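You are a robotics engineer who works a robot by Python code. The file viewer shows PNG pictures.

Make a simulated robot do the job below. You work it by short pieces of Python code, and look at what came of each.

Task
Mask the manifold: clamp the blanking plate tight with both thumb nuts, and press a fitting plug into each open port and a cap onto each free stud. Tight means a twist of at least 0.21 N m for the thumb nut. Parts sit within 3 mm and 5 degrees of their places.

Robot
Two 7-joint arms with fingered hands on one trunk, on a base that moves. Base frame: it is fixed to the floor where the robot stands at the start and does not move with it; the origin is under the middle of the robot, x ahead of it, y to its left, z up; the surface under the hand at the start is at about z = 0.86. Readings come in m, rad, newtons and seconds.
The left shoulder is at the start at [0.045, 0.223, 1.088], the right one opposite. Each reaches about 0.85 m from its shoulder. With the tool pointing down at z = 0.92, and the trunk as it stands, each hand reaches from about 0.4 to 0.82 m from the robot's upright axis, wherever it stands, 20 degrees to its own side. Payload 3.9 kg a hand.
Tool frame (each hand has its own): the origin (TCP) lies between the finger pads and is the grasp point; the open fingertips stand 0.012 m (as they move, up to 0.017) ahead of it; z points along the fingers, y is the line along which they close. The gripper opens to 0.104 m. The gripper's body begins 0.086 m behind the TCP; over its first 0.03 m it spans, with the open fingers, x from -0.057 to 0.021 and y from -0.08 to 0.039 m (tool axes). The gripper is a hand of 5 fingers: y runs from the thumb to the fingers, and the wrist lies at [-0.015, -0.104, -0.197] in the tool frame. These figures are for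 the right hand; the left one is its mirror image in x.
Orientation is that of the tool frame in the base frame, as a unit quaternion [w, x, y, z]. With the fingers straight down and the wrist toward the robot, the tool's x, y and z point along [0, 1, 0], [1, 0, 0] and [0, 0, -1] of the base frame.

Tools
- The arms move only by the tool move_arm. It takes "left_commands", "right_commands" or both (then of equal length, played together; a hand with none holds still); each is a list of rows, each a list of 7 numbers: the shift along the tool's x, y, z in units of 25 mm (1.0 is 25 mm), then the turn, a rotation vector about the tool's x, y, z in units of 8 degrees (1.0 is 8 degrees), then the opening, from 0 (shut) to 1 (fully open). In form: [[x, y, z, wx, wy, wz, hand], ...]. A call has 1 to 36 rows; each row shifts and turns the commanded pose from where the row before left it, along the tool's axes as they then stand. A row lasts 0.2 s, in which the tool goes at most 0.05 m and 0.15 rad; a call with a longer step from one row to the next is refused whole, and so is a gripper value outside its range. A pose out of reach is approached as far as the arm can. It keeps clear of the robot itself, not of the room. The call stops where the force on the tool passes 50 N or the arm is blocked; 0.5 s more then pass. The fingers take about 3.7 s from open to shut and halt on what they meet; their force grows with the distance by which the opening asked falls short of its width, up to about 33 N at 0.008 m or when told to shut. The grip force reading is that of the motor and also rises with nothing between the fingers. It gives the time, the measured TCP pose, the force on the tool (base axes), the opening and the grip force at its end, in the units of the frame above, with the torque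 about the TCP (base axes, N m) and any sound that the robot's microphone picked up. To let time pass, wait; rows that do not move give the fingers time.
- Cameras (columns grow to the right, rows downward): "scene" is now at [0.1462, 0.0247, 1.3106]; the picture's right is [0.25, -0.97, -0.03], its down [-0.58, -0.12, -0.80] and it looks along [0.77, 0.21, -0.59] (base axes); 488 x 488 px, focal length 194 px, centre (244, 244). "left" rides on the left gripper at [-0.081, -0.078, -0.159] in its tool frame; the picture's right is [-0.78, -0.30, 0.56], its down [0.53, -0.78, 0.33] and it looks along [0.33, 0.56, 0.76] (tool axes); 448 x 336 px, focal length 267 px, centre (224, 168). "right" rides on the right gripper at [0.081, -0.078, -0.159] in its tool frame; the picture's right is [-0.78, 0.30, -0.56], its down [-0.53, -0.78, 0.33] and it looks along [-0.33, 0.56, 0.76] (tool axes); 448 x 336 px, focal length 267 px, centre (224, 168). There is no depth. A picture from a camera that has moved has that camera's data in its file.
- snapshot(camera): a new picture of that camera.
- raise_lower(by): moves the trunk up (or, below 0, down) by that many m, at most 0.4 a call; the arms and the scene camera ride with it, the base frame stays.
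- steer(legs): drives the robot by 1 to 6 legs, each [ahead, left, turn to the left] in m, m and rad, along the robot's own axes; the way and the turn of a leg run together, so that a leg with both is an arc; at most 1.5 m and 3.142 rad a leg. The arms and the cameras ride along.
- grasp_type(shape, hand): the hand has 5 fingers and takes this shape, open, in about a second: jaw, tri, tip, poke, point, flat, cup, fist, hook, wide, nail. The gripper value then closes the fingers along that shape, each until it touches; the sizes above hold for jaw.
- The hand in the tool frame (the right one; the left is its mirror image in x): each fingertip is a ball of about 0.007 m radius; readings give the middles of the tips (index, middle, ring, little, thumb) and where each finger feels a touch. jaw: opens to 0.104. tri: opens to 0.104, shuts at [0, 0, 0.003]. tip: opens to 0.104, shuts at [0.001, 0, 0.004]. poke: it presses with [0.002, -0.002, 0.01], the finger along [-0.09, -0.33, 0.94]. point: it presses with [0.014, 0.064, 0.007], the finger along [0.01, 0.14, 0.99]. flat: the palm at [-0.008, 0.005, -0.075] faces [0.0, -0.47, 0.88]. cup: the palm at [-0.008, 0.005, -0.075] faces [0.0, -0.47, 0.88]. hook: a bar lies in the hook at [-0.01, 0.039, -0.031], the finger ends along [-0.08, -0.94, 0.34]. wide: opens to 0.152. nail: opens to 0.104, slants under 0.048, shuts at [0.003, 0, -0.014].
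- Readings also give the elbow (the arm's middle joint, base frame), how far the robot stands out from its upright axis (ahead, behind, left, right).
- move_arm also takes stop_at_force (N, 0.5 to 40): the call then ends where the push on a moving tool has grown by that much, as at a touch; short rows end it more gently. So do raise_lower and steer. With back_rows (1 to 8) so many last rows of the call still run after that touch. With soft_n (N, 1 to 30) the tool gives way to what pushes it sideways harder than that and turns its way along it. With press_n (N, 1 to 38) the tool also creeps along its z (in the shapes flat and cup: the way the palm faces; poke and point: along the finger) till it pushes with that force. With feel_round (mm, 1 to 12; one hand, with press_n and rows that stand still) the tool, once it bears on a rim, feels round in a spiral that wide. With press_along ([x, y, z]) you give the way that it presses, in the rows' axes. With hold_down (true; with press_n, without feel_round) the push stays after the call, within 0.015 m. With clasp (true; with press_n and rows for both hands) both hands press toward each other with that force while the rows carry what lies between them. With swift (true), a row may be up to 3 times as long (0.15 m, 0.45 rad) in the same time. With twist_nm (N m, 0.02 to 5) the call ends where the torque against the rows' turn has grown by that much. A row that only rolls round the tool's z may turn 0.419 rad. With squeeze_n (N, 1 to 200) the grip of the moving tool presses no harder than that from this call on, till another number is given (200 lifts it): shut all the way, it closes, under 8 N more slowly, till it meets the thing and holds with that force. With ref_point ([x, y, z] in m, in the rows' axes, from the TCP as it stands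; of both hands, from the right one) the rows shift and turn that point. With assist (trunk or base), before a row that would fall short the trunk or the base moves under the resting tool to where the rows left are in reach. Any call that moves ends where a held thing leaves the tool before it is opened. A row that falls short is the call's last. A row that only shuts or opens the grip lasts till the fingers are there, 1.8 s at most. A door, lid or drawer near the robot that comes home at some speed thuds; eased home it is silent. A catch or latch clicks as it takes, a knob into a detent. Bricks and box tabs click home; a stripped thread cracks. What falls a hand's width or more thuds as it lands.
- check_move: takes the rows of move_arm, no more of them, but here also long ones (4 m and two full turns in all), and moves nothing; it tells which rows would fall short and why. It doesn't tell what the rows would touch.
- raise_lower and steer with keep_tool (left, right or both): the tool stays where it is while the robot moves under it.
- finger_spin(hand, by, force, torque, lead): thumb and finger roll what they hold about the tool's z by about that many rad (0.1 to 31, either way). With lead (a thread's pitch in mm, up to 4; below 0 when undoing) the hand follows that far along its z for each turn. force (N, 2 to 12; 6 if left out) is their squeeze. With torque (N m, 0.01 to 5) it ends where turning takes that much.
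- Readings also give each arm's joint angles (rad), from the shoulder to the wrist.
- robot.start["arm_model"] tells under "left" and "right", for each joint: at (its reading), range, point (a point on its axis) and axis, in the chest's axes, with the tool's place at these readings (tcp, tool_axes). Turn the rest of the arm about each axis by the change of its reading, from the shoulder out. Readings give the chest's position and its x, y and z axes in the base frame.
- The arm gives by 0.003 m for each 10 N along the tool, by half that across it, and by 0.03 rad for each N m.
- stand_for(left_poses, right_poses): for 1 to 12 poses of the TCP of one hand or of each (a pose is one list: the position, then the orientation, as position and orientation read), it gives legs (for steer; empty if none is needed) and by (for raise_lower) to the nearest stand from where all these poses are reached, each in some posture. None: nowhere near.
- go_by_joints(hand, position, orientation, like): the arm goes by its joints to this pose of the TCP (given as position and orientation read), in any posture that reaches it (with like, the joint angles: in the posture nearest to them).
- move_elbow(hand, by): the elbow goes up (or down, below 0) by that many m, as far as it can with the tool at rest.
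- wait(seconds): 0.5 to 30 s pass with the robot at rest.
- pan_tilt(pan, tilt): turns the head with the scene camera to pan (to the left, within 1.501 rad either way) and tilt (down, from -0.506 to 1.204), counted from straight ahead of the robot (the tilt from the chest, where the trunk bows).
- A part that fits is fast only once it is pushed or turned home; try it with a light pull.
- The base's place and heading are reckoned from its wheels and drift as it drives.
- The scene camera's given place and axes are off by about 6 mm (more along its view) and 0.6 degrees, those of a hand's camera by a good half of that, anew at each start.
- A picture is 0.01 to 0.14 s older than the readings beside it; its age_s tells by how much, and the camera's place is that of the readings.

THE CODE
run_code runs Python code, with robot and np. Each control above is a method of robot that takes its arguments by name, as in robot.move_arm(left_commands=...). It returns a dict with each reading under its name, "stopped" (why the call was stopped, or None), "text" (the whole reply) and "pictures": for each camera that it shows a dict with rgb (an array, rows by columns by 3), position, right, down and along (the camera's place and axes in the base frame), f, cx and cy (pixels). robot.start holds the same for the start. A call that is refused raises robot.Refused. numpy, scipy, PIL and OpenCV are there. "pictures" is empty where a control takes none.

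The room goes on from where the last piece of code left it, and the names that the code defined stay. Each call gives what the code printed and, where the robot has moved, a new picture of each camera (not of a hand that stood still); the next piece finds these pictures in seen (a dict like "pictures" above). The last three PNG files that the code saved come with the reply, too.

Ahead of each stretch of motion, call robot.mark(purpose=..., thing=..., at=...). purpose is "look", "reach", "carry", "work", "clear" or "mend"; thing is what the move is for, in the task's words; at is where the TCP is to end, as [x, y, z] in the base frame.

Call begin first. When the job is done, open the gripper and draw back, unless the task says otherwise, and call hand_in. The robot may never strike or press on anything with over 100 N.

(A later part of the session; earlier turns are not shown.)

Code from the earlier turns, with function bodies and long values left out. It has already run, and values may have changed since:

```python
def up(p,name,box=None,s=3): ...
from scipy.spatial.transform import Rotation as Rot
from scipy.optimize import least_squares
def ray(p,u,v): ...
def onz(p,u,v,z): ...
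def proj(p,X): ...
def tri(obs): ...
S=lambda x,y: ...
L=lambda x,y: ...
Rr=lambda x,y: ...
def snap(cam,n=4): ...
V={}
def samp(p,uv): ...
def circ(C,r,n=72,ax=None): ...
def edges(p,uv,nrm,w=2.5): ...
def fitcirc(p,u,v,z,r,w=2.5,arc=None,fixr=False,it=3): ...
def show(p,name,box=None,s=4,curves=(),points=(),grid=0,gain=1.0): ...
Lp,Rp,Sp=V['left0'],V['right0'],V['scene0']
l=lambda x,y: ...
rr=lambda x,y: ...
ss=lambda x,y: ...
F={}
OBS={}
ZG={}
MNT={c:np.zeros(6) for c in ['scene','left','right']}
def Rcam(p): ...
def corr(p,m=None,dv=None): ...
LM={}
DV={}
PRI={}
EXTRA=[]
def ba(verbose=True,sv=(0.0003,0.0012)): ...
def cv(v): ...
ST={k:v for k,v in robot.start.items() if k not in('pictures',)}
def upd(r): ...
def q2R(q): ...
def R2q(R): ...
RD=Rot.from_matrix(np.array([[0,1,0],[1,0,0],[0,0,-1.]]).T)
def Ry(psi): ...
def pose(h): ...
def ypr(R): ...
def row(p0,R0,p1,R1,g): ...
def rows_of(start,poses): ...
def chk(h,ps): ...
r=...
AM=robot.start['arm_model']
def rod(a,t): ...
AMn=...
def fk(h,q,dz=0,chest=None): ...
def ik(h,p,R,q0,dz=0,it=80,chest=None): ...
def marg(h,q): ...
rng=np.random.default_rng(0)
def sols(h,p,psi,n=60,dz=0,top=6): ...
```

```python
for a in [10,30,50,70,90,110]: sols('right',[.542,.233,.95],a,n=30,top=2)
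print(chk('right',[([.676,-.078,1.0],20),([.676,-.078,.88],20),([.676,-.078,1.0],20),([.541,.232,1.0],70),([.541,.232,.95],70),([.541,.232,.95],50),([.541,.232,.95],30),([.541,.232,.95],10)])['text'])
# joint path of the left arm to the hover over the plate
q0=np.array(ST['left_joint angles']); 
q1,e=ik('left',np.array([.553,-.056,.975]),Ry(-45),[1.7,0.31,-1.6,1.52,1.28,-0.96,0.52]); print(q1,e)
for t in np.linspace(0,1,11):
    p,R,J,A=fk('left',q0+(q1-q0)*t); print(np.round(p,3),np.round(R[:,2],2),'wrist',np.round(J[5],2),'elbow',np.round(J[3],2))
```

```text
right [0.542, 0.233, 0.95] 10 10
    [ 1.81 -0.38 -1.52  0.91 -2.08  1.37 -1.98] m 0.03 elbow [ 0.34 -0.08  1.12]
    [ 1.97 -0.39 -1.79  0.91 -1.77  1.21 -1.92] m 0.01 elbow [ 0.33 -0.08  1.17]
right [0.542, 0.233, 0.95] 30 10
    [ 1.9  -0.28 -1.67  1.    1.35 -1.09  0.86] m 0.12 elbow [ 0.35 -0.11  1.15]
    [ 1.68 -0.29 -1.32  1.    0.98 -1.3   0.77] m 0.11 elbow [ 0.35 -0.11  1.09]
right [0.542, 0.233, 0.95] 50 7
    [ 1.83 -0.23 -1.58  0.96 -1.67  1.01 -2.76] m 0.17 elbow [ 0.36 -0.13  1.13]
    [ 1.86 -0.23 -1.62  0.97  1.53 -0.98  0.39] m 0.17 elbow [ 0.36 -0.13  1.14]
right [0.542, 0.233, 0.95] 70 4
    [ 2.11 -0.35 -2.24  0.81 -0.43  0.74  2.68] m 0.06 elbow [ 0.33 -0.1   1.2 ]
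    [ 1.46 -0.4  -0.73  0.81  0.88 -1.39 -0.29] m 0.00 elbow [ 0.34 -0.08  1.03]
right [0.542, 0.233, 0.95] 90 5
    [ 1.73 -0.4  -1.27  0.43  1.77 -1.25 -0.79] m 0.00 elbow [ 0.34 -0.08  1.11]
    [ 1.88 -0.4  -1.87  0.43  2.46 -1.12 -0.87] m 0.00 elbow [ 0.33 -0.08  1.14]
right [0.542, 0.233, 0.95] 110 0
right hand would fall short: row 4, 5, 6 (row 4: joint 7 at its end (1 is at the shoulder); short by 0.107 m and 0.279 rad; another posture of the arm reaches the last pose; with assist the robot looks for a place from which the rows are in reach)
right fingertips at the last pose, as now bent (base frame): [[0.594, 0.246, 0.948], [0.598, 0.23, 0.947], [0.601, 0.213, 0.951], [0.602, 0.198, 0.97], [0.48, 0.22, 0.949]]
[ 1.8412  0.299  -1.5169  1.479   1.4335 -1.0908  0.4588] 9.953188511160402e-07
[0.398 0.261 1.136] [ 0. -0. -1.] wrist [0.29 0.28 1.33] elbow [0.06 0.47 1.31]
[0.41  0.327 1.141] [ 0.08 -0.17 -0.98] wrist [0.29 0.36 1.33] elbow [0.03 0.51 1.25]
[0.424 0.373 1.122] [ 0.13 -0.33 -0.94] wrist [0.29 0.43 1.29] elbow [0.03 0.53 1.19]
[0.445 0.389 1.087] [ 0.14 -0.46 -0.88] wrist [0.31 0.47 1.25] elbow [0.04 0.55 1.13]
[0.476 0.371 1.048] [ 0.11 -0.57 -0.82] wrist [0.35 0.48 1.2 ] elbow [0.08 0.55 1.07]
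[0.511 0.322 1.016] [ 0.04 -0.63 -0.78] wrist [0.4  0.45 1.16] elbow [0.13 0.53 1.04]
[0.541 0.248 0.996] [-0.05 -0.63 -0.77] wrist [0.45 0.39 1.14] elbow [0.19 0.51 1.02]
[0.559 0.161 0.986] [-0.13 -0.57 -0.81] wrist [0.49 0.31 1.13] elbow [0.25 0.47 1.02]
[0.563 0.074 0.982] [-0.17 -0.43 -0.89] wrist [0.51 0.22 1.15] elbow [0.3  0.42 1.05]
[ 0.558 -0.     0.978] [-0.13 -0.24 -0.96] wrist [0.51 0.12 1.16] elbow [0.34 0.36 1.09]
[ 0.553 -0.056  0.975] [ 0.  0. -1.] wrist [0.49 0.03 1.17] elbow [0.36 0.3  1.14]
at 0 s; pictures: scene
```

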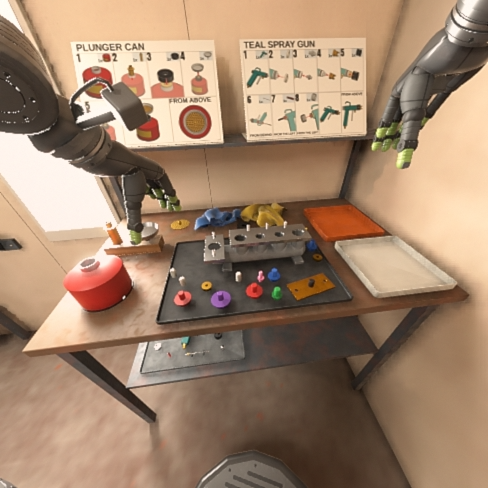

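```python
def chestat(th):
    Z=Rot.from_euler('z',th).as_matrix(); return Z@np.array(ST['chest axes']).T,Z@np.array(ST['chest position'])
def best(h,p,a,q,ch):
    q,e=ik(h,np.array(p),Ry(a),q,chest=ch); rg=AMn[h]['rg']
    for i in range(25):
        g=1/(q-rg[:,0]+.05)**3-1/(rg[:,1]-q+.05)**3
        pp,RR,J,A=fk(h,q,0,ch); Jm=np.r_[np.cross(A,pp-J).T,A.T]; n=np.linalg.svd(Jm)[2][-1]
        q2,e2=ik(h,np.array(p),Ry(a),q+0.06*n*np.sign(n@g),chest=ch)
        if e2<1e-3: q,e=q2,e2
    return q,e
for th in [0.25,0.35]:
    ch=chestat(th); print('theta',th)
    q=ST['right_joint angles']
    for nm,p,a in [('plate',[.553,-.056,.885],-30),('pad',[.586,.25,.96],47),('nut2',[.676,-.078,.88],21),('near',[.542,.233,.96],45),('near',[.542,.233,.95],10),('blue2',[.733,-.059,.895],21),('port3',[.666,.057,.98],25),('red2',[.488,.098,.895],25),('cap3',[.525,.155,.885],30)]:
        q,e=best('right',p,a,q,ch); print(' R',nm,np.round(q,2),'%.4f m %.2f'%(e,marg('right',q)))
    for q in [ST['left_joint angles'],[1.5,1,-1.3,2,1,-1.3,1]]:
      for nm,p,a in [('nut1',[.474,.236,.88],10),('far',[.631,.268,.96],10),('far',[.631,.268,.95],-20),('red1',[.417,.281,.895],0),('port1',[.619,.172,.98],0),('stud2',[.68,.11,.99],-10)]:
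        q,e=best('left',p,a,q,ch); print(' L',nm,np.round(q,2),'%.4f m %.2f'%(e,marg('left',q)))
```

```text
theta 0.25
 R plate [ 2.01  0.6  -2.    1.89 -1.97  1.56 -1.07] 0.0000 m 0.45
 R pad [ 1.88  0.03 -1.68  1.03 -1.65  1.   -2.64] 0.0000 m 0.36
 R nut2 [ 1.77  0.8  -1.73  1.49 -1.91  0.95 -2.43] 0.0000 m 0.58
 R near [ 1.9   0.13 -1.66  1.31 -1.78  1.06 -2.39] 0.0000 m 0.53
 R near [ 1.93 -0.02 -1.72  1.25 -1.93  1.37 -1.73] 0.0000 m 0.38
 R blue2 [ 1.82  0.62 -1.8   1.15 -1.72  0.89 -2.62] 0.0000 m 0.38
 R port3 [ 1.91  0.46 -1.64  1.29 -1.8   1.14 -2.43] 0.0000 m 0.57
 R red2 [ 1.9   0.47 -1.79  1.95 -2.1   1.24 -1.71] 0.0000 m 0.57
 R cap3 [ 1.82  0.32 -1.75  1.67 -2.07  1.15 -1.91] 0.0000 m 0.72
 L nut1 [-1.08  2.52  1.08  1.98  1.06 -1.05  1.48] 0.0000 m 0.04
 L far [-1.15  2.57  1.31  1.47  1.31 -0.98  0.94] 0.0506 m 0.00
 L far [-1.15  2.57  1.24  1.34  1.75 -0.77  0.16] 0.0408 m 0.00
 L red1 [-0.84  2.31  0.85  2.17  1.1  -0.84  1.27] 0.0000 m 0.26
 L port1 [-1.15  2.57  1.39  1.63  1.3  -0.96  0.94] 0.0813 m 0.00
 L stud2 [-1.15  2.57  1.37  1.61  1.36 -0.77  0.78] 0.1492 m 0.00
 L nut1 [ 1.67  0.7  -1.57  1.98  0.93 -1.34  1.28] 0.0000 m 0.54
 L far [ 1.76  0.39 -1.46  1.2   1.14 -1.24  0.78] 0.0000 m 0.76
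 L far [ 1.68  0.42 -1.33  1.09  1.41 -1.13  0.06] 0.0000 m 0.82
 L red1 [ 1.62  0.97 -1.47  2.17  1.02 -1.26  1.01] 0.0000 m 0.35
 L port1 [ 1.81  0.27 -1.46  1.25  1.19 -1.26  0.77] 0.0000 m 0.67
 L stud2 [ 1.83 -0.05 -1.45  0.7   1.35 -1.14  0.37] 0.0000 m 0.35
theta 0.35
 R plate [ 2.03  0.74 -2.01  1.98 -1.99  1.61 -1.03] 0.0000 m 0.40
 R pad [ 1.87  0.19 -1.64  1.18 -1.75  1.05 -2.54] 0.0000 m 0.46
 R nut2 [ 1.72  0.97 -1.65  1.59 -1.97  1.01 -2.4 ] 0.0000 m 0.60
 R near [ 1.92  0.27 -1.68  1.43 -1.81  1.09 -2.31] 0.0000 m 0.67
 R near [ 1.98  0.11 -1.8   1.37 -1.89  1.36 -1.64] 0.0000 m 0.51
 R blue2 [ 1.8   0.8  -1.74  1.28 -1.81  0.94 -2.56] 0.0000 m 0.44
 R port3 [ 1.92  0.62 -1.66  1.41 -1.83  1.16 -2.37] 0.0000 m 0.64
 R red2 [ 1.9   0.59 -1.8   2.03 -2.12  1.29 -1.66] 0.0000 m 0.48
 R cap3 [ 1.82  0.46 -1.75  1.77 -2.1   1.19 -1.85] 0.0000 m 0.74
 L nut1 [-1.15  2.57  1.18  1.93  1.06 -1.03  1.39] 0.0177 m 0.00
 L far [-1.15  2.57  1.31  1.54  1.29 -0.89  0.95] 0.0927 m 0.00
 L far [-1.15  2.57  1.26  1.44  1.71 -0.69  0.18] 0.0839 m 0.00
 L red1 [-0.95  2.42  0.97  2.08  1.14 -0.84  1.21] 0.0000 m 0.15
 L port1 [-1.15  2.57  1.39  1.69  1.29 -0.86  0.93] 0.1221 m 0.00
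 L stud2 [-1.15  2.57  1.38  1.68  1.33 -0.7   0.79] 0.1914 m 0.00
 L nut1 [ 1.67  0.56 -1.58  1.89  0.94 -1.31  1.23] 0.0000 m 0.63
 L far [ 1.76  0.22 -1.46  1.05  1.17 -1.21  0.7 ] 0.0000 m 0.62
 L far [ 1.68  0.24 -1.3   0.92  1.42 -1.13 -0.04] 0.0000 m 0.64
 L red1 [ 1.62  0.83 -1.47  2.08  1.03 -1.24  0.97] 0.0000 m 0.43
 L port1 [ 1.8   0.11 -1.46  1.11  1.21 -1.22  0.69] 0.0000 m 0.51
 L stud2 [ 1.87 -0.31 -1.57  0.35  1.58 -1.07  0.16] 0.0000 m 0.10
at 0 s; pictures: none, as the robot has not moved
```

```python
robot.mark(purpose='reach',thing='blanking plate',at=[0.553,-0.056,0.885])
r=upd(robot.steer(legs=[[0,0,0.25]])); print(r['text'])
def take(cam,name,n=3):
    V[name]=snap(cam,n); V[name]['st']=dict(ST); return V[name]
for c in ['scene','left','right']: take(c,c+'1')
```

```text
time_s: 1.1
left_position: [0.3187, 0.3562, 1.1337]
left_orientation: [0.002, 0.61, 0.792, -0.001]
left_force: [-1.0, 0.6, -0.8]
left_ft_torque: [-0.03, -0.05, -0.01]
left_gripper_width: 0.1038
left_finger_force: 0.0
left_shape: jaw
left_fingertips: [[-0.0062, 0.0581, 0.0029], [0.0109, 0.0585, 0.0038], [0.028, 0.0605, 0.0004], [0.0431, 0.0573, -0.0191], [0.0001, -0.0594, 0.0017]]
left_joint angles: [0.141, 2.278, 0.529, 2.084, 1.986, -1.127, 0.817]
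left_elbow: [-0.061, 0.4654, 1.3094]
right_position: [0.5425, 0.0265, 1.2309]
right_orientation: [0.0, 0.61, 0.792, -0.002]
right_force: [-1.0, 0.8, 0.1]
right_ft_torque: [-0.03, -0.02, -0.02]
right_gripper_width: 0.1038
right_finger_force: 0.2
right_shape: jaw
right_fingertips: [[0.0062, 0.058, 0.003], [-0.0108, 0.0592, 0.0042], [-0.0277, 0.0595, -0.0002], [-0.0433, 0.0573, -0.0184], [0.0003, -0.0593, 0.0023]]
right_joint angles: [2.285, 0.44, -1.344, 1.328, -1.667, 1.759, -2.269]
right_elbow: [0.372, -0.2597, 1.2634]
trunk travel left (down, up): [-0.208, 0.183]
robot x, y, heading: [-0.0007, 0.0007, 0.257]
stands out: [0.608, 0.412, 0.548, 0.418]
chest position: [0.0047, 0.0024, 1.092]
chest axes: [[0.9599, 0.2527, -0.1211], [-0.2547, 0.967, -0.0016], [0.1167, 0.0324, 0.9926]]
head pan, tilt: [0.251, 0.518]
at 1 s; pictures: scene, right, left
```

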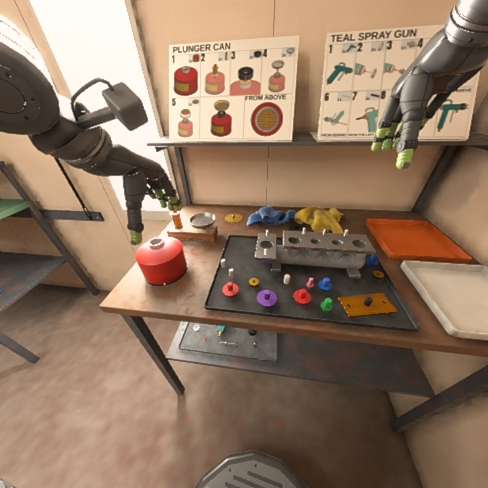

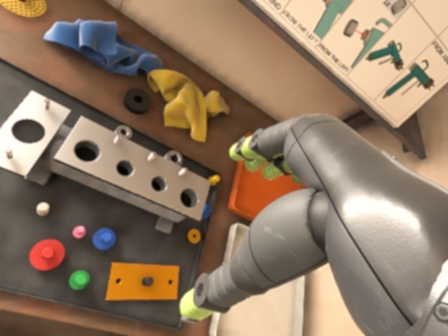

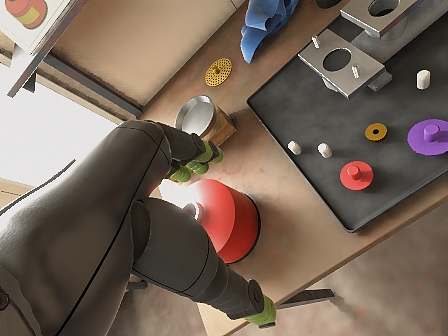

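```python
RAD={'port1':.0185,'port4':.0185,'port2':.0145,'port3':.0145,'big':.0205,'nut1':.0148,'nut2':.0148,'red1f':.0225,'red2f':.0225,'blue1f':.0182,'blue2f':.0182,'purplef':.0264,'greenf':.0143}
POLY={'top':['tc1','tc2','tc3','tc4'],'pad':['pc1','pc2','pc3','pc4'],'plate':['c1','c2','c3','c4']}
def inimg(p,uv,m=2):
    H,W=p['rgb'].shape[:2]; uv=np.array(uv); return (uv[...,0]>m)&(uv[...,0]<W-m)&(uv[...,1]>m)&(uv[...,1]<H-m)
def fitline(p,A,B,w=3,rng_=(0.06,0.94)):
    t=np.linspace(*rng_,50); uv=proj(p,A+(B-A)*t[:,None]); uv=uv[inimg(p,uv,4)]
    if len(uv)<14: return None
    d=uv[-1]-uv[0]; d/=np.linalg.norm(d); n=np.array([d[1],-d[0]])
    e,g=edges(p,uv,np.tile(n,(len(uv),1)),w); ok=g>4
    if ok.sum()<10: return None
    e=e[ok]; s=(e-uv[0])@d; o=(e-uv[0])@n; bestn=0
    for i in range(200):
        a,b=rng.choice(len(s),2,replace=False)
        if abs(s[a]-s[b])<0.15*np.ptp(s): continue
        k=(o[a]-o[b])/(s[a]-s[b]); m=np.abs(o-o[a]-k*(s-s[a]))<0.4
        if m.sum()>bestn: bestn=m.sum();bm=m
    if bestn<12: return None
    k,c=np.polyfit(s[bm],o[bm],1)
    P1=uv[0]+n*c;P2=uv[0]+d*100+n*(c+100*k)
    return np.cross([*P1,1],[*P2,1]),e[bm]
def auto(vn,names,w=3,s=3,box=None,out=None,gain=1):
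    p=cv(vn); cs=[];ps=[]
    for n in names:
        if n in RAD:
            uv=proj(p,LM[n])
            if not inimg(p,uv,0): print('out',n); continue
            f=fitcirc(p,*uv,LM[n][2],RAD[n],w); sc=np.linalg.norm(LM[n]-p['position'])/p['f']*1000
            sg=np.hypot(0.2,(0.7 if 'port' in n or n=='big' else 0.3)/sc)
            good=abs(f['r']-RAD[n])<0.002 and f['rms']/sc<0.35
            print(vn,n,np.round((f['C']-LM[n])*1000,1)[:2],'d=%.1f rms %.2fpx'%(f['r']*2000,f['rms']/sc),'' if good else 'REJ')
            if good: OBS[vn,n]=(*f['uv'],sg); cs.append(proj(p,circ(f['C'],f['r'])))
        else:
            K=POLY[n]; ls=[fitline(p,LM[K[i]],LM[K[(i+1)%4]],w) for i in range(4)]
            for i in range(4):
                if ls[i] is None or ls[i-1] is None: continue
                x=np.cross(ls[i][0],ls[i-1][0]); x=x[:2]/x[2]
                if not inimg(p,x,-15): continue
                OBS[vn,K[i]]=(*x,0.3); ps.append(x); print(vn,K[i],np.round(x-proj(p,LM[K[i]]),1),len(ls[i][1]),len(ls[i-1][1]))
    show(p,out or vn+'.png',box,s,cs,ps,gain=gain)
ODO=np.zeros(3)
def corr(p,m=None,dv=None,odo=None):
    m=MNT[p['cam']] if m is None else m
    if dv is not None: m=m+dv
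    if 'R0' not in p: p['R0']=Rcam(p)
    R=p['R0']; pos=np.array(p['position'])
    if p.get('old'):
        o=ODO if odo is None else odo; Z=rod([0,0,1],o[2]); R=Z@R; pos=Z@pos+[o[0],o[1],0]
    R2=R@Rot.from_rotvec(m[3:]).as_matrix()
    q=dict(p); q['position']=pos+R@m[:3]; q['right'],q['down'],q['along']=R2.T
    return q
for c in MNT: V[c+'0']['old']=True
def ba(verbose=True,sv=(0.0003,0.0012)):
    global ODO
    views=sorted({v for v,_ in OBS}); lms=sorted({n for _,n in OBS}); zg=sorted({ZG.get(n,n) for n in lms}); cams=list(MNT)
    for n in lms:
        if n not in LM:
            o=[(corr(V[v]),*OBS[v,m][:2]) for v,m in OBS if m==n]
            same=[LM[k][2] for k in LM if ZG.get(k,k)==ZG.get(n,n)]
            LM[n]=onz(*o[0],same[0]) if same else (tri(o)[0] if len(o)>1 else onz(*o[0],0.89))
    x0=np.concatenate([*[MNT[c] for c in cams],*[DV.get(v,np.zeros(6)) for v in views],*[LM[n][:2] for n in lms],[np.mean([LM[n][2] for n in lms if ZG.get(n,n)==g]) for g in zg],ODO])
    i1=18;i2=i1+6*len(views);i3=i2+2*len(lms)
    zi=np.array([zg.index(ZG.get(n,n)) for n in lms])
    ob={v:([lms.index(n) for w,n in OBS if w==v],np.array([OBS[w,n] for w,n in OBS if w==v])) for v in views}
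    def un(x): return x[:i1].reshape(3,6),x[i1:i2].reshape(-1,6),np.c_[x[i2:i3].reshape(-1,2),x[i3:-3][zi]]
    def f(x):
        m,dv,X=un(x); r=[x[-3:]/[.004,.004,.01]]
        for j,v in enumerate(views):
            q=corr(V[v],m[cams.index(V[v]['cam'])],dv[j],x[-3:]); ii,o=ob[v]
            r.append(((proj(q,X[ii])-o[:,:2])/o[:,2:]).ravel())
        for j,c in enumerate(cams):
            k=1 if c=='scene' else .6
            r.append(m[j]/(k*np.array([.004,.004,.007,.007,.007,.007])))
        r.append((dv/np.array([sv[0]]*3+[sv[1]]*3)).ravel())
        r.append([(X[lms.index(n),a]-val)/s for (n,a),(val,s) in PRI.items()])
        for e in EXTRA: r.append(e(dict(zip(cams,m)),dict(zip(lms,X))))
        return np.concatenate(r)
    s=least_squares(f,x0,loss='soft_l1',f_scale=2,x_scale=1e-3,max_nfev=25)
    m,dv,X=un(s.x); sd=np.sqrt(np.diag(np.linalg.pinv(s.jac.T@s.jac))); sm,_,sX=un(sd); ODO=s.x[-3:]
    for j,c in enumerate(cams): MNT[c]=m[j]
    for j,v in enumerate(views): DV[v]=dv[j]
    for j,n in enumerate(lms): LM[n]=X[j]
    print('cost',round(2*s.cost,1),'dof',len(s.fun)-len(x0),'odo',ODO*1000)
    for j,c in enumerate(cams): print(c,np.round(m[j]*1000,1),'+-',np.round(sm[j]*1000,1))
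    for j,n in enumerate(lms):
        if verbose is True or (verbose and n in verbose): print(n,X[j],np.round(sX[j]*1000,1))
    for (v,n),o in OBS.items():
        e=proj(corr(V[v],None,DV[v]),LM[n])-o[:2]
        if np.abs(e).max()>2.5*o[2]: print('  big resid',v,n,np.round(e,1))
auto('right1',['port1','port2','port3','port4','big','nut2','red2f','blue1f','greenf','top','pad','plate'],box=(0,70,240,320),s=5)
auto('left1',['big','nut1','red1f','purplef','pad','port1'],box=(270,0,448,210),s=5)
auto('scene1',['port1','port2','port3','port4','big','red1f','purplef','red2f','blue1f','top','pad','plate'],box=(200,220,420,330),s=6,w=2)
```

```text
right1 port1 [ 2.3 -1.6] d=35.3 rms 0.08px 
right1 port2 [ 1.8 -1.4] d=26.0 rms 0.09px 
right1 port3 [ 1.2 -2.1] d=25.2 rms 0.13px 
right1 port4 [ 2.3 -2.2] d=34.2 rms 0.10px 
right1 big [ 4.4 -2.8] d=39.8 rms 0.07px 
right1 nut2 [ 2.2 -2.4] d=30.5 rms 0.10px 
right1 red2f [ 2.6 -2. ] d=45.8 rms 0.06px 
right1 blue1f [ 1.6 -1.9] d=37.0 rms 0.08px 
right1 greenf [ 1.8 -1.8] d=28.7 rms 0.07px 
right1 tc1 [ 1.6 -1. ] 50 37
right1 tc2 [ 2.4 -1.9] 50 50
right1 tc3 [ 1.8 -0. ] 50 50
right1 tc4 [1.7 0.3] 37 50
right1 pc1 [ 3.2 -0.6] 50 24
right1 pc2 [ 3.5 -0.7] 50 50
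right1 pc3 [ 3.4 -0.5] 18 50
right1 c1 [ 1.4 -0.7] 50 50
right1 c2 [ 1.4 -0.3] 50 50
right1 c3 [1.6 0.6] 50 50
right1 c4 [ 0.6 -0.2] 50 50
left1 big [0.1 1.8] d=41.1 rms 0.10px 
left1 nut1 [0.3 2.2] d=28.5 rms 0.09px 
left1 red1f [0.6 2.3] d=44.6 rms 0.09px 
left1 purplef [0.3 2. ] d=52.7 rms 0.08px 
left1 pc1 [-0.5  0. ] 43 40
left1 pc2 [-1.7  0.4] 49 43
left1 pc3 [-1.8  1. ] 50 49
left1 pc4 [-2.5  1.3] 40 50
left1 port1 [-0.   1.4] d=38.6 rms 0.11px 
scene1 port1 [ 0.8 -0.6] d=34.1 rms 0.15px 
scene1 port2 [ 0.4 -0. ] d=24.5 rms 0.16px REJ
scene1 port3 [ 0.7 -0.2] d=23.3 rms 0.17px REJ
scene1 port4 [ 3.3 -0.6] d=35.9 rms 0.22px 
scene1 big [ 2.4 -1.2] d=40.2 rms 0.12px 
scene1 red1f [1.7 0.2] d=45.7 rms 0.11px 
scene1 purplef [ 1.2 -0.1] d=53.6 rms 0.09px 
scene1 red2f [ 1.4 -0.7] d=46.1 rms 0.10px 
scene1 blue1f [ 2.2 -0.6] d=37.0 rms 0.10px 
scene1 tc1 [-0.1 -0.6] 48 40
scene1 tc2 [-0.7 -1. ] 47 48
scene1 tc3 [ 0.7 -0.3] 50 47
scene1 tc4 [ 0.7 -0.4] 40 50
scene1 pc1 [ 0.1 -0.4] 39 46
scene1 pc2 [ 0.5 -0.5] 46 39
scene1 pc3 [ 0.6 -0.1] 50 46
scene1 pc4 [-0.6  0. ] 46 50
scene1 c1 [-0.3 -0.1] 50 47
scene1 c2 [ 0.1 -0.4] 50 50
scene1 c3 [0.6 0. ] 50 50
scene1 c4 [-0.6 -0.1] 47 50
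at 1 s; pictures: right1.png, left1.png, scene1.png
```

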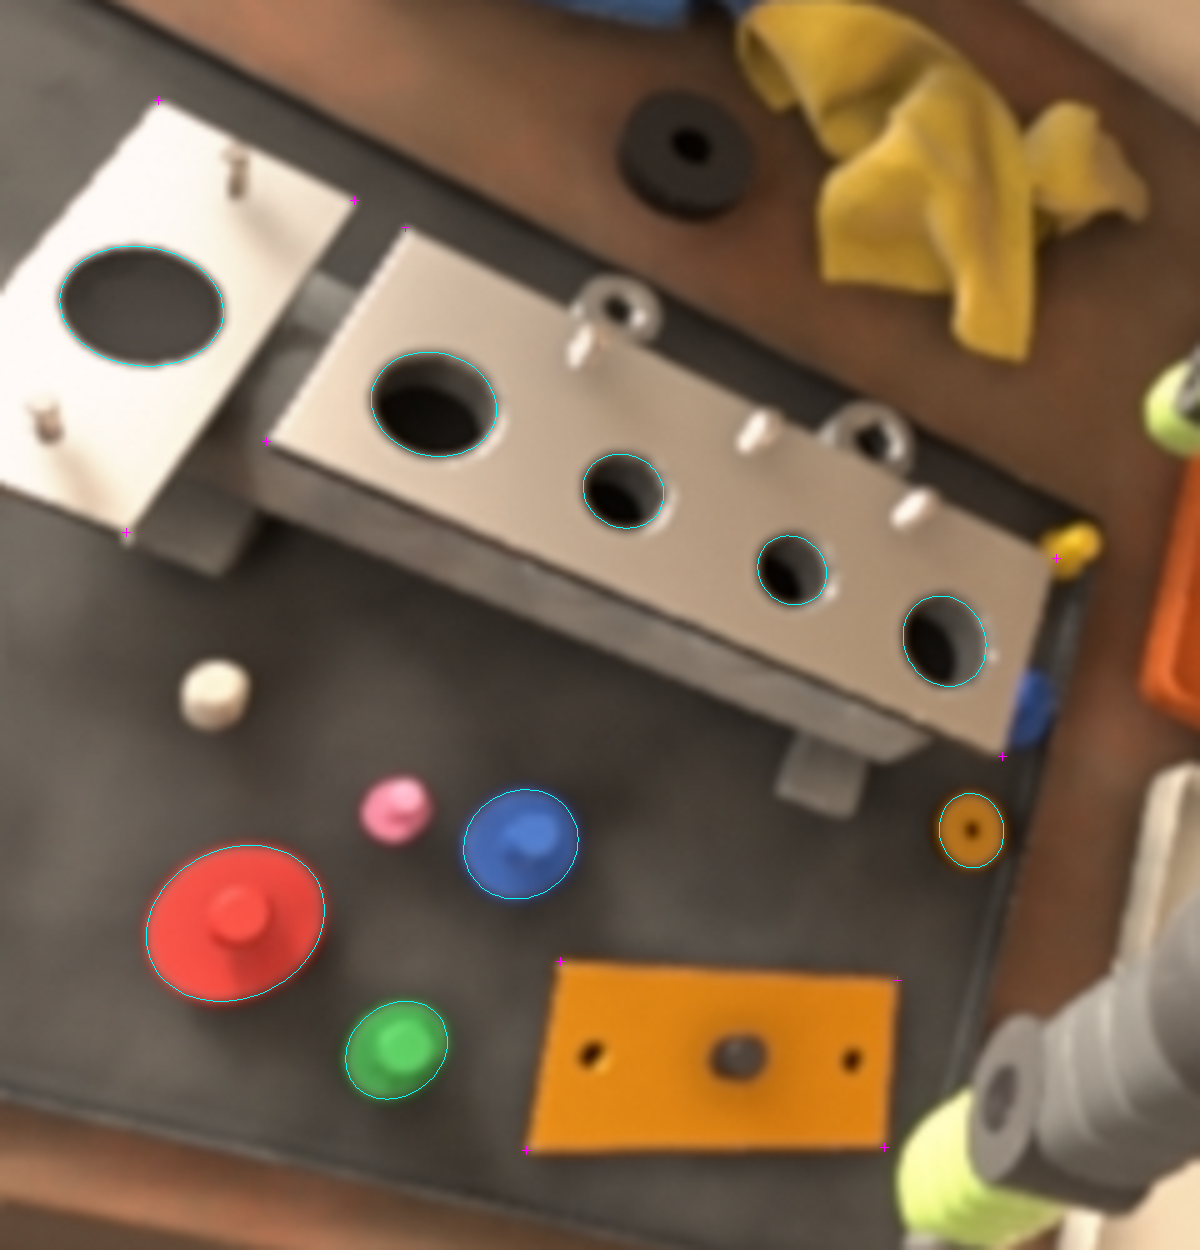

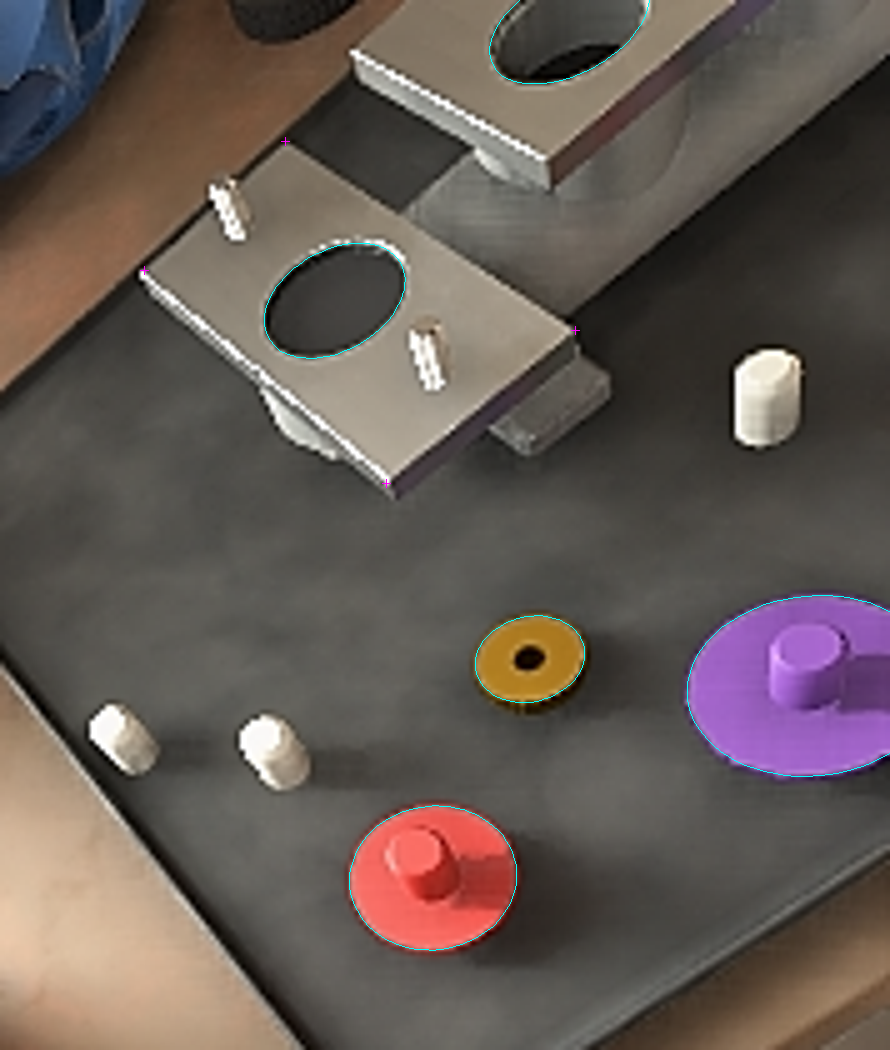

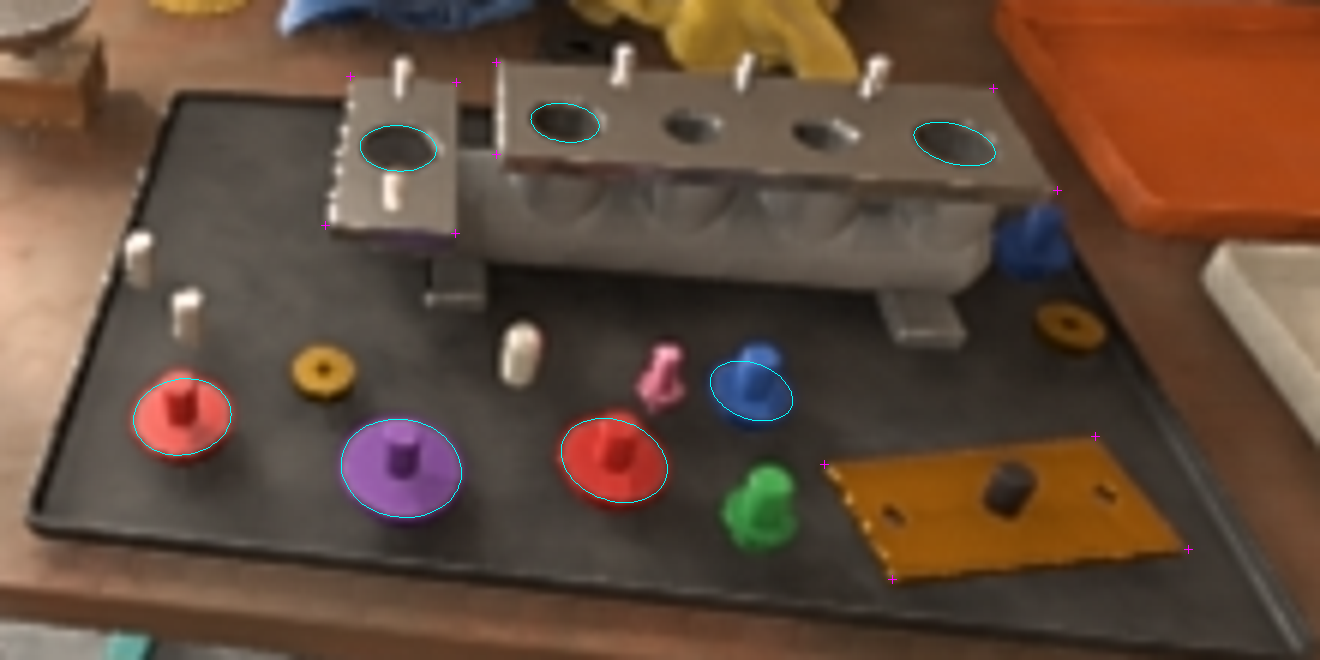

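```python
ba(verbose=['c1','c2','c3','c4','big','nut1','nut2','port1','red1f'])
from scipy.spatial.transform import Slerp
def plan(h,wps,g,vmax=0.04,wmax=0.125,acc=0.014,blend=0.04,start=None):
    """wps: list of (pos,rot or psi or None). Corners rounded, eased in and out."""
    p0,R0=start or pose(h)
    Ps=[p0]+[np.array(w[0],float) for w in wps]
    Rs=[R0]+[(Ry(w[1]) if np.isscalar(w[1]) else w[1]) for w in wps]
    d=np.r_[0,np.cumsum([np.linalg.norm(b-a)+1e-6 for a,b in zip(Ps,Ps[1:])])]
    kn=[i for i,R in enumerate(Rs) if R is not None]
    sl=Slerp(d[kn],Rot.concatenate([Rs[i] for i in kn]))
    s=np.linspace(0,d[-1],1500); P=np.stack([np.interp(s,d,[p[k] for p in Ps]) for k in range(3)],1)
    for i in range(1,len(Ps)-1):
        b=min(blend,(d[i]-d[i-1])*0.5,(d[i+1]-d[i])*0.5); m=np.abs(s-d[i])<b
        A=Ps[i]+(Ps[i-1]-Ps[i])*b/(d[i]-d[i-1]);B=Ps[i]+(Ps[i+1]-Ps[i])*b/(d[i+1]-d[i]);t=((s[m]-d[i]+b)/(2*b))[:,None]
        P[m]=(1-t)**2*A+2*t*(1-t)*Ps[i]+t**2*B
    RR=sl(np.clip(s,0,d[-1]))
    c=np.maximum(np.linalg.norm(np.diff(P,axis=0),axis=1)/vmax,(RR[:-1].inv()*RR[1:]).magnitude()/wmax)
    u=np.r_[0,np.cumsum(c)]; a=min(1,acc/vmax); n=1
    while True:
        v=np.minimum(1,a*np.minimum(np.arange(1,n+1),np.arange(n,0,-1)))
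        if v.sum()>=u[-1]: break
        n+=1
    uu=np.cumsum(v)/v.sum()*u[-1]; si=np.interp(uu,u,s)
    poses=[(np.array([np.interp(x,s,P[:,k]) for k in range(3)]),sl(min(x,d[-1])),g) for x in si]
    return poses
def rep(h,r=None):
    p,R=pose(h)
    print('t',ST['time_s'],h,p,'ypr',np.round(ypr(R),1),'F',ST[h+'_force'],'T',ST[h+'_ft_torque'],'w',ST[h+'_gripper_width'],'gf',ST[h+'_finger_force'])
    if r is not None:
        std=set(robot.start)|{'pictures'}
        if r['stopped']: print('  STOPPED',r['stopped'])
        for k in r:
            if k not in std: print('  ',k,':',r[k])
def run(h,poses,start=None,**kw):
    r=upd(robot.move_arm(**{h+'_commands':rows_of(start or pose(h),poses)},**kw)); rep(h,r); return r
def go(h,wps,g,check=True,kw={},**pk):
    ps=plan(h,wps,g,**pk)
    if check:
        t=robot.check_move(**{h+'_commands':rows_of(pose(h),ps)})['text']
        if 'every row is in reach' not in t: print(t); raise RuntimeError('reach')
    return run(h,ps,**kw)
knob=np.mean([LM[k] for k in POLY['plate']],0); print(knob)
ax=LM['c2']+LM['c3']-LM['c1']-LM['c4']; print('plate axis',np.degrees(np.arctan2(ax[1],ax[0])))
ax=LM['pc1']+LM['pc2']-LM['pc3']-LM['pc4']; print('pad axis',np.degrees(np.arctan2(ax[1],ax[0])))
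print(chk('right',[([.554,-.058,.96],-30),([.554,-.058,.885],-30),([.554,-.058,1.0],-30),([.588,.25,1.0],47),([.588,.25,.955],47)])['text'])
robot.mark(purpose='reach',thing='blanking plate',at=[float(knob[0]),float(knob[1]),0.887])
r=upd(robot.grasp_type(shape='tri',hand='right')); print(ST['right_fingertips'])
r=go('right',[([knob[0],knob[1],1.0],None),([knob[0],knob[1],0.95],-30)],0.42)
print(ST['right_fingertips'],ST['right_joint angles'],ST['chest position'])
take('right','right2');take('scene','scene2')
show(V['right2'],'a.png',None,3)
```

```text
cost 85.3 dof 149 odo [ 0.3391  1.4846 -3.3162]
scene [-2.3  4.5 -6.2 -6.5 -4.3 -6.3] +- [2.4 2.6 3.1 3.8 3.5 2.5]
left [-0.5 -1.3 -0.6  0.1 -1.   0.3] +- [1.9 2.  2.5 3.1 3.3 2.8]
right [-0.1 -0.1  1.9 -0.7 -1.5  2.7] +- [2.1 1.9 2.4 3.3 3.5 3. ]
big [0.59   0.2516 0.9331] [3.3 2.2 3.8]
c1 [0.5402 0.0132 0.8698] [3.1 2.5 4.1]
c2 [ 0.6135 -0.0921  0.8698] [3.6 3.1 4.1]
c3 [ 0.5647 -0.1256  0.8698] [3.3 3.3 4.1]
c4 [ 0.4918 -0.0202  0.8698] [2.8 2.6 4.1]
nut1 [0.4757 0.2375 0.8791] [2.8 2.2 4.3]
nut2 [ 0.6768 -0.0781  0.8791] [4.1 3.1 4.3]
port1 [0.6205 0.1726 0.9581] [3.4 2.1 3.6]
red1f [0.4181 0.2826 0.8794] [2.5 2.3 4.1]
  big resid left0 tc2 [-1.5  0.1]
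[ 0.5525 -0.0562  0.8698]
plate axis -55.22825224571694
pad axis 21.08184798072982
every row is in reach
right fingertips at the last pose, as now bent (base frame): [[0.624, 0.295, 0.953], [0.637, 0.284, 0.952], [0.649, 0.272, 0.956], [0.659, 0.26, 0.975], [0.548, 0.205, 0.954]]
[[0.0093, 0.0579, 0.0028], [-0.0092, 0.059, 0.0043], [-0.0252, -0.0066, -0.0512], [-0.0366, -0.0079, -0.0553], [0.0003, -0.0593, 0.0023]]
t 5.1 right [ 0.5531 -0.0588  0.9511] ypr [-29.8   0.2  -0. ] F [0.2, 0.9, -0.1] T [-0.01, -0.01, -0.02] w 0.0429 gf 0.1
   right joints allow a turn about the tool's z of : [4.712, -1.396]
[[0.0091, 0.0295, 0.0034], [-0.0091, 0.0295, 0.0033], [-0.024, -0.0075, -0.0546], [-0.0358, -0.0077, -0.0613], [0.0, -0.0301, 0.0033]] [1.958, 0.663, -1.71, 1.88, -1.962, 1.778, -1.22] [0.0066, 0.0025, 1.0927]
at 5 s; pictures: scene, right, a.png
```

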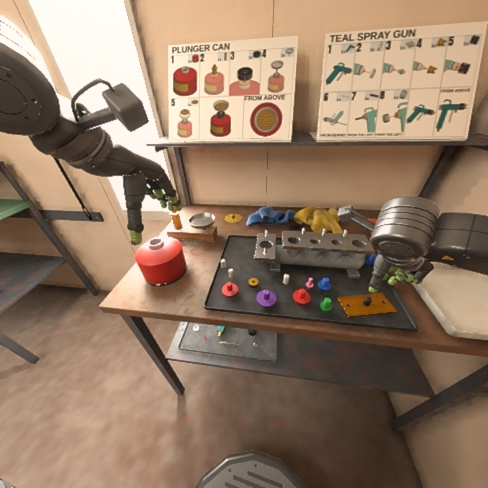

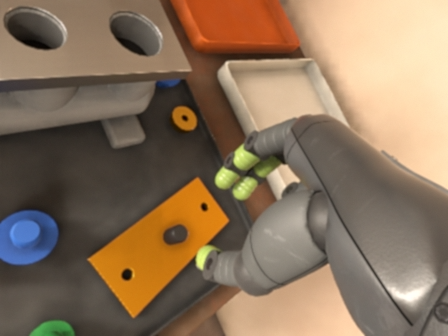

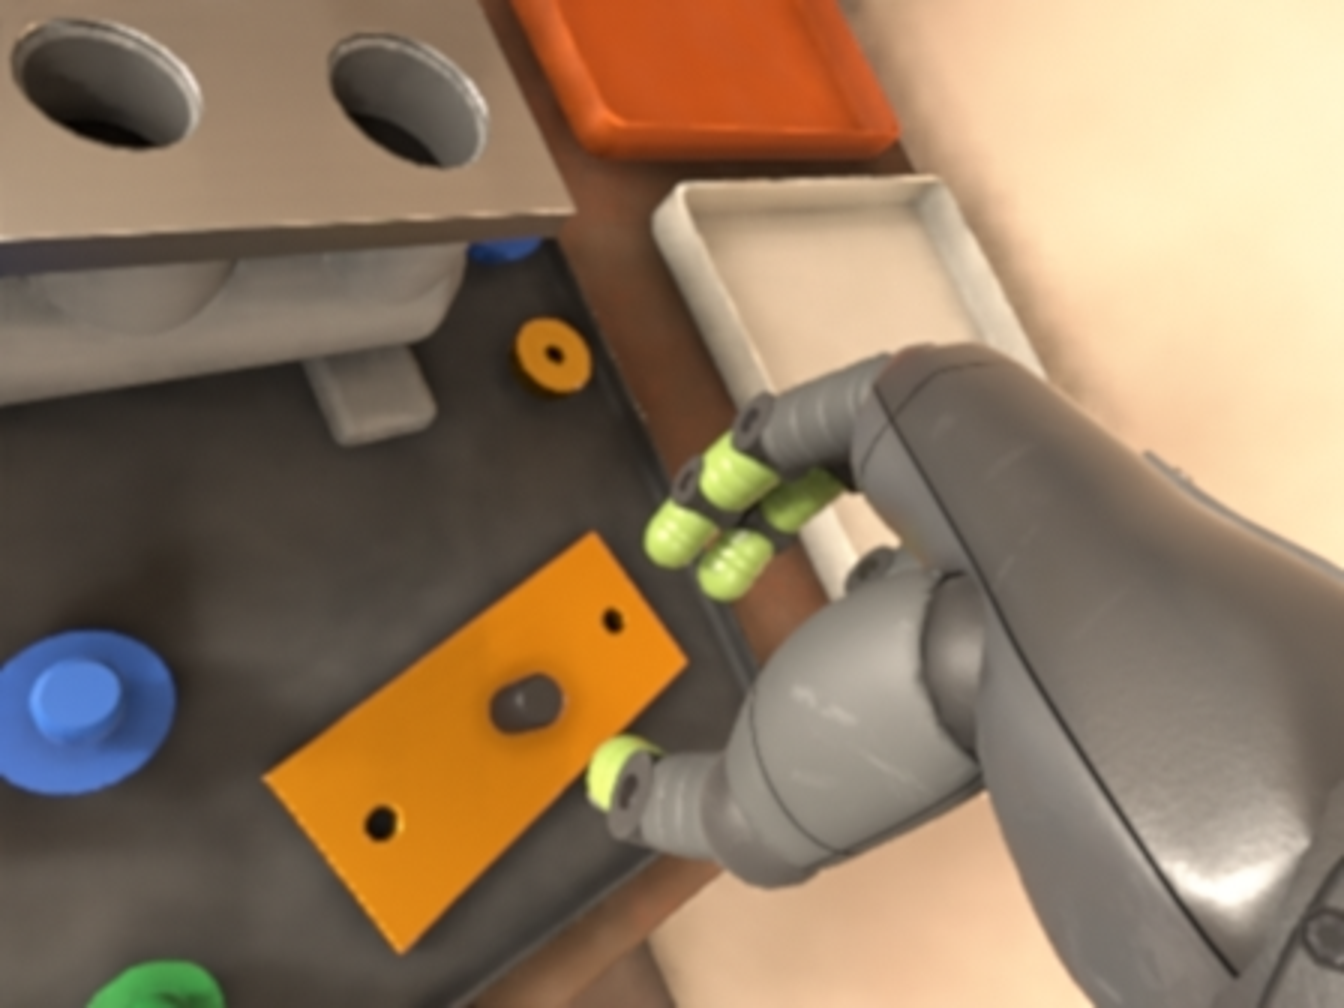

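```python
def tool_of(vn):
    st=V[vn].get('st',robot.start); h=V[vn]['cam']; return np.array(st[h+'_position']),q2R(st[h+'_orientation']),np.array(st[h+'_fingertips'])
for vn in ['right0','right1','right2','left0','left1']:
    p,R,_=tool_of(vn); print(vn,R.inv().apply(V[vn]['position']-p),R.inv().apply(V[vn]['along']),R.inv().apply(V[vn]['right']))
print(ST['right_position'],ST['right_orientation'])
RAD['h1']=RAD['h2']=.004
auto('right2',['port3','port4','nut2','blue1f','plate','h1','h2','top'],w=5,s=3)
ba(verbose=['c1','c2','c3','c4','h1','h2','big','nut2','port4'])
def sph(p,C,r):
    d=C-p['position']; return proj(p,circ(C,r,ax=d))
def tips(vn,r=.007):
    p,R,T=tool_of(vn); return [sph(cv(vn),p+R.apply(t),r) for t in T[[0,1,4]]]
knob=np.mean([LM[k] for k in POLY['plate']],0); print(knob)
p=cv('right2')
show(p,'a.png',(140,160,280,290),8,tips('right2')+[proj(p,circ(knob+[0,0,z],.008)) for z in (0,.02)],grid=10,gain=1.3)
p=cv('scene1')
show(p,'b.png',(335,280,400,325),14,[proj(p,circ(knob+[0,0,z],.008)) for z in (0,.02)],grid=10,gain=1.3)
```

```text
right0 [ 0.0801 -0.079  -0.1598] [-0.3329  0.5536  0.7634] [-0.7767  0.2981 -0.5549]
right1 [ 0.0801 -0.0782 -0.1598] [-0.3353  0.5559  0.7607] [-0.7761  0.2949 -0.5575]
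right2 [ 0.0818 -0.079  -0.1596] [-0.3346  0.5555  0.7612] [-0.7756  0.2964 -0.5572]
left0 [-0.0826 -0.0778 -0.1586] [0.3338 0.556  0.7612] [-0.7767 -0.2953  0.5563]
left1 [-0.0814 -0.0771 -0.1582] [0.3351 0.5553 0.7612] [-0.7745 -0.2978  0.5582]
[0.5531, -0.0588, 0.9511] [-0.001, 0.865, 0.501, -0.001]
right2 port3 [-1.4  1.8] d=28.8 rms 0.18px 
right2 port4 [-0.6  1.3] d=36.8 rms 0.31px 
right2 nut2 [-1.2  1.6] d=30.0 rms 0.10px 
right2 blue1f [-2.1  1.9] d=36.4 rms 0.07px 
right2 c1 [-2.4  2.7] 50 50
right2 c2 [-1.   1.4] 50 50
right2 c3 [-0.3  1.7] 43 50
right2 c4 [-1.7  3.1] 50 43
right2 h1 [-2.4  1.3] d=8.5 rms 0.09px 
right2 h2 [-1.7  1.4] d=7.9 rms 0.10px 
right2 tc3 [-2.3  0.2] 39 23
cost 91.6 dof 171 odo [-0.1317  1.8603 -3.0022]
scene [-2.8  3.9 -4.1 -6.9 -5.4 -6.3] +- [2.  2.5 1.9 3.6 3.4 2.5]
left [-1.  -1.3  0.7 -0.4 -1.4  0.2] +- [1.7 1.6 2.  3.  3.1 2.8]
right [-0.5 -1.4  3.3 -1.2 -4.7  2.9] +- [1.7 1.4 1.9 2.8 2.8 3. ]
big [0.5895 0.2531 0.9334] [1.5 1.4 2.3]
c1 [0.5399 0.0154 0.8706] [1.3 1.2 2.2]
c2 [ 0.6128 -0.0892  0.8706] [1.4 1.3 2.2]
c3 [ 0.5643 -0.1228  0.8706] [1.4 1.3 2.2]
c4 [ 0.4918 -0.018   0.8706] [1.2 1.3 2.2]
h1 [ 0.5247 -0.0137  0.8706] [1.3 1.3 2.2]
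h2 [ 0.5796 -0.0931  0.8706] [1.4 1.3 2.2]
nut2 [ 0.6761 -0.0753  0.8795] [1.6 1.4 2.5]
port4 [0.6874 0.0003 0.9581] [1.5 1.4 2.2]
  big resid left0 tc2 [-1.5  0.1]
[ 0.5522 -0.0536  0.8706]
at 5 s; pictures: right2.png, a.png, b.png
```

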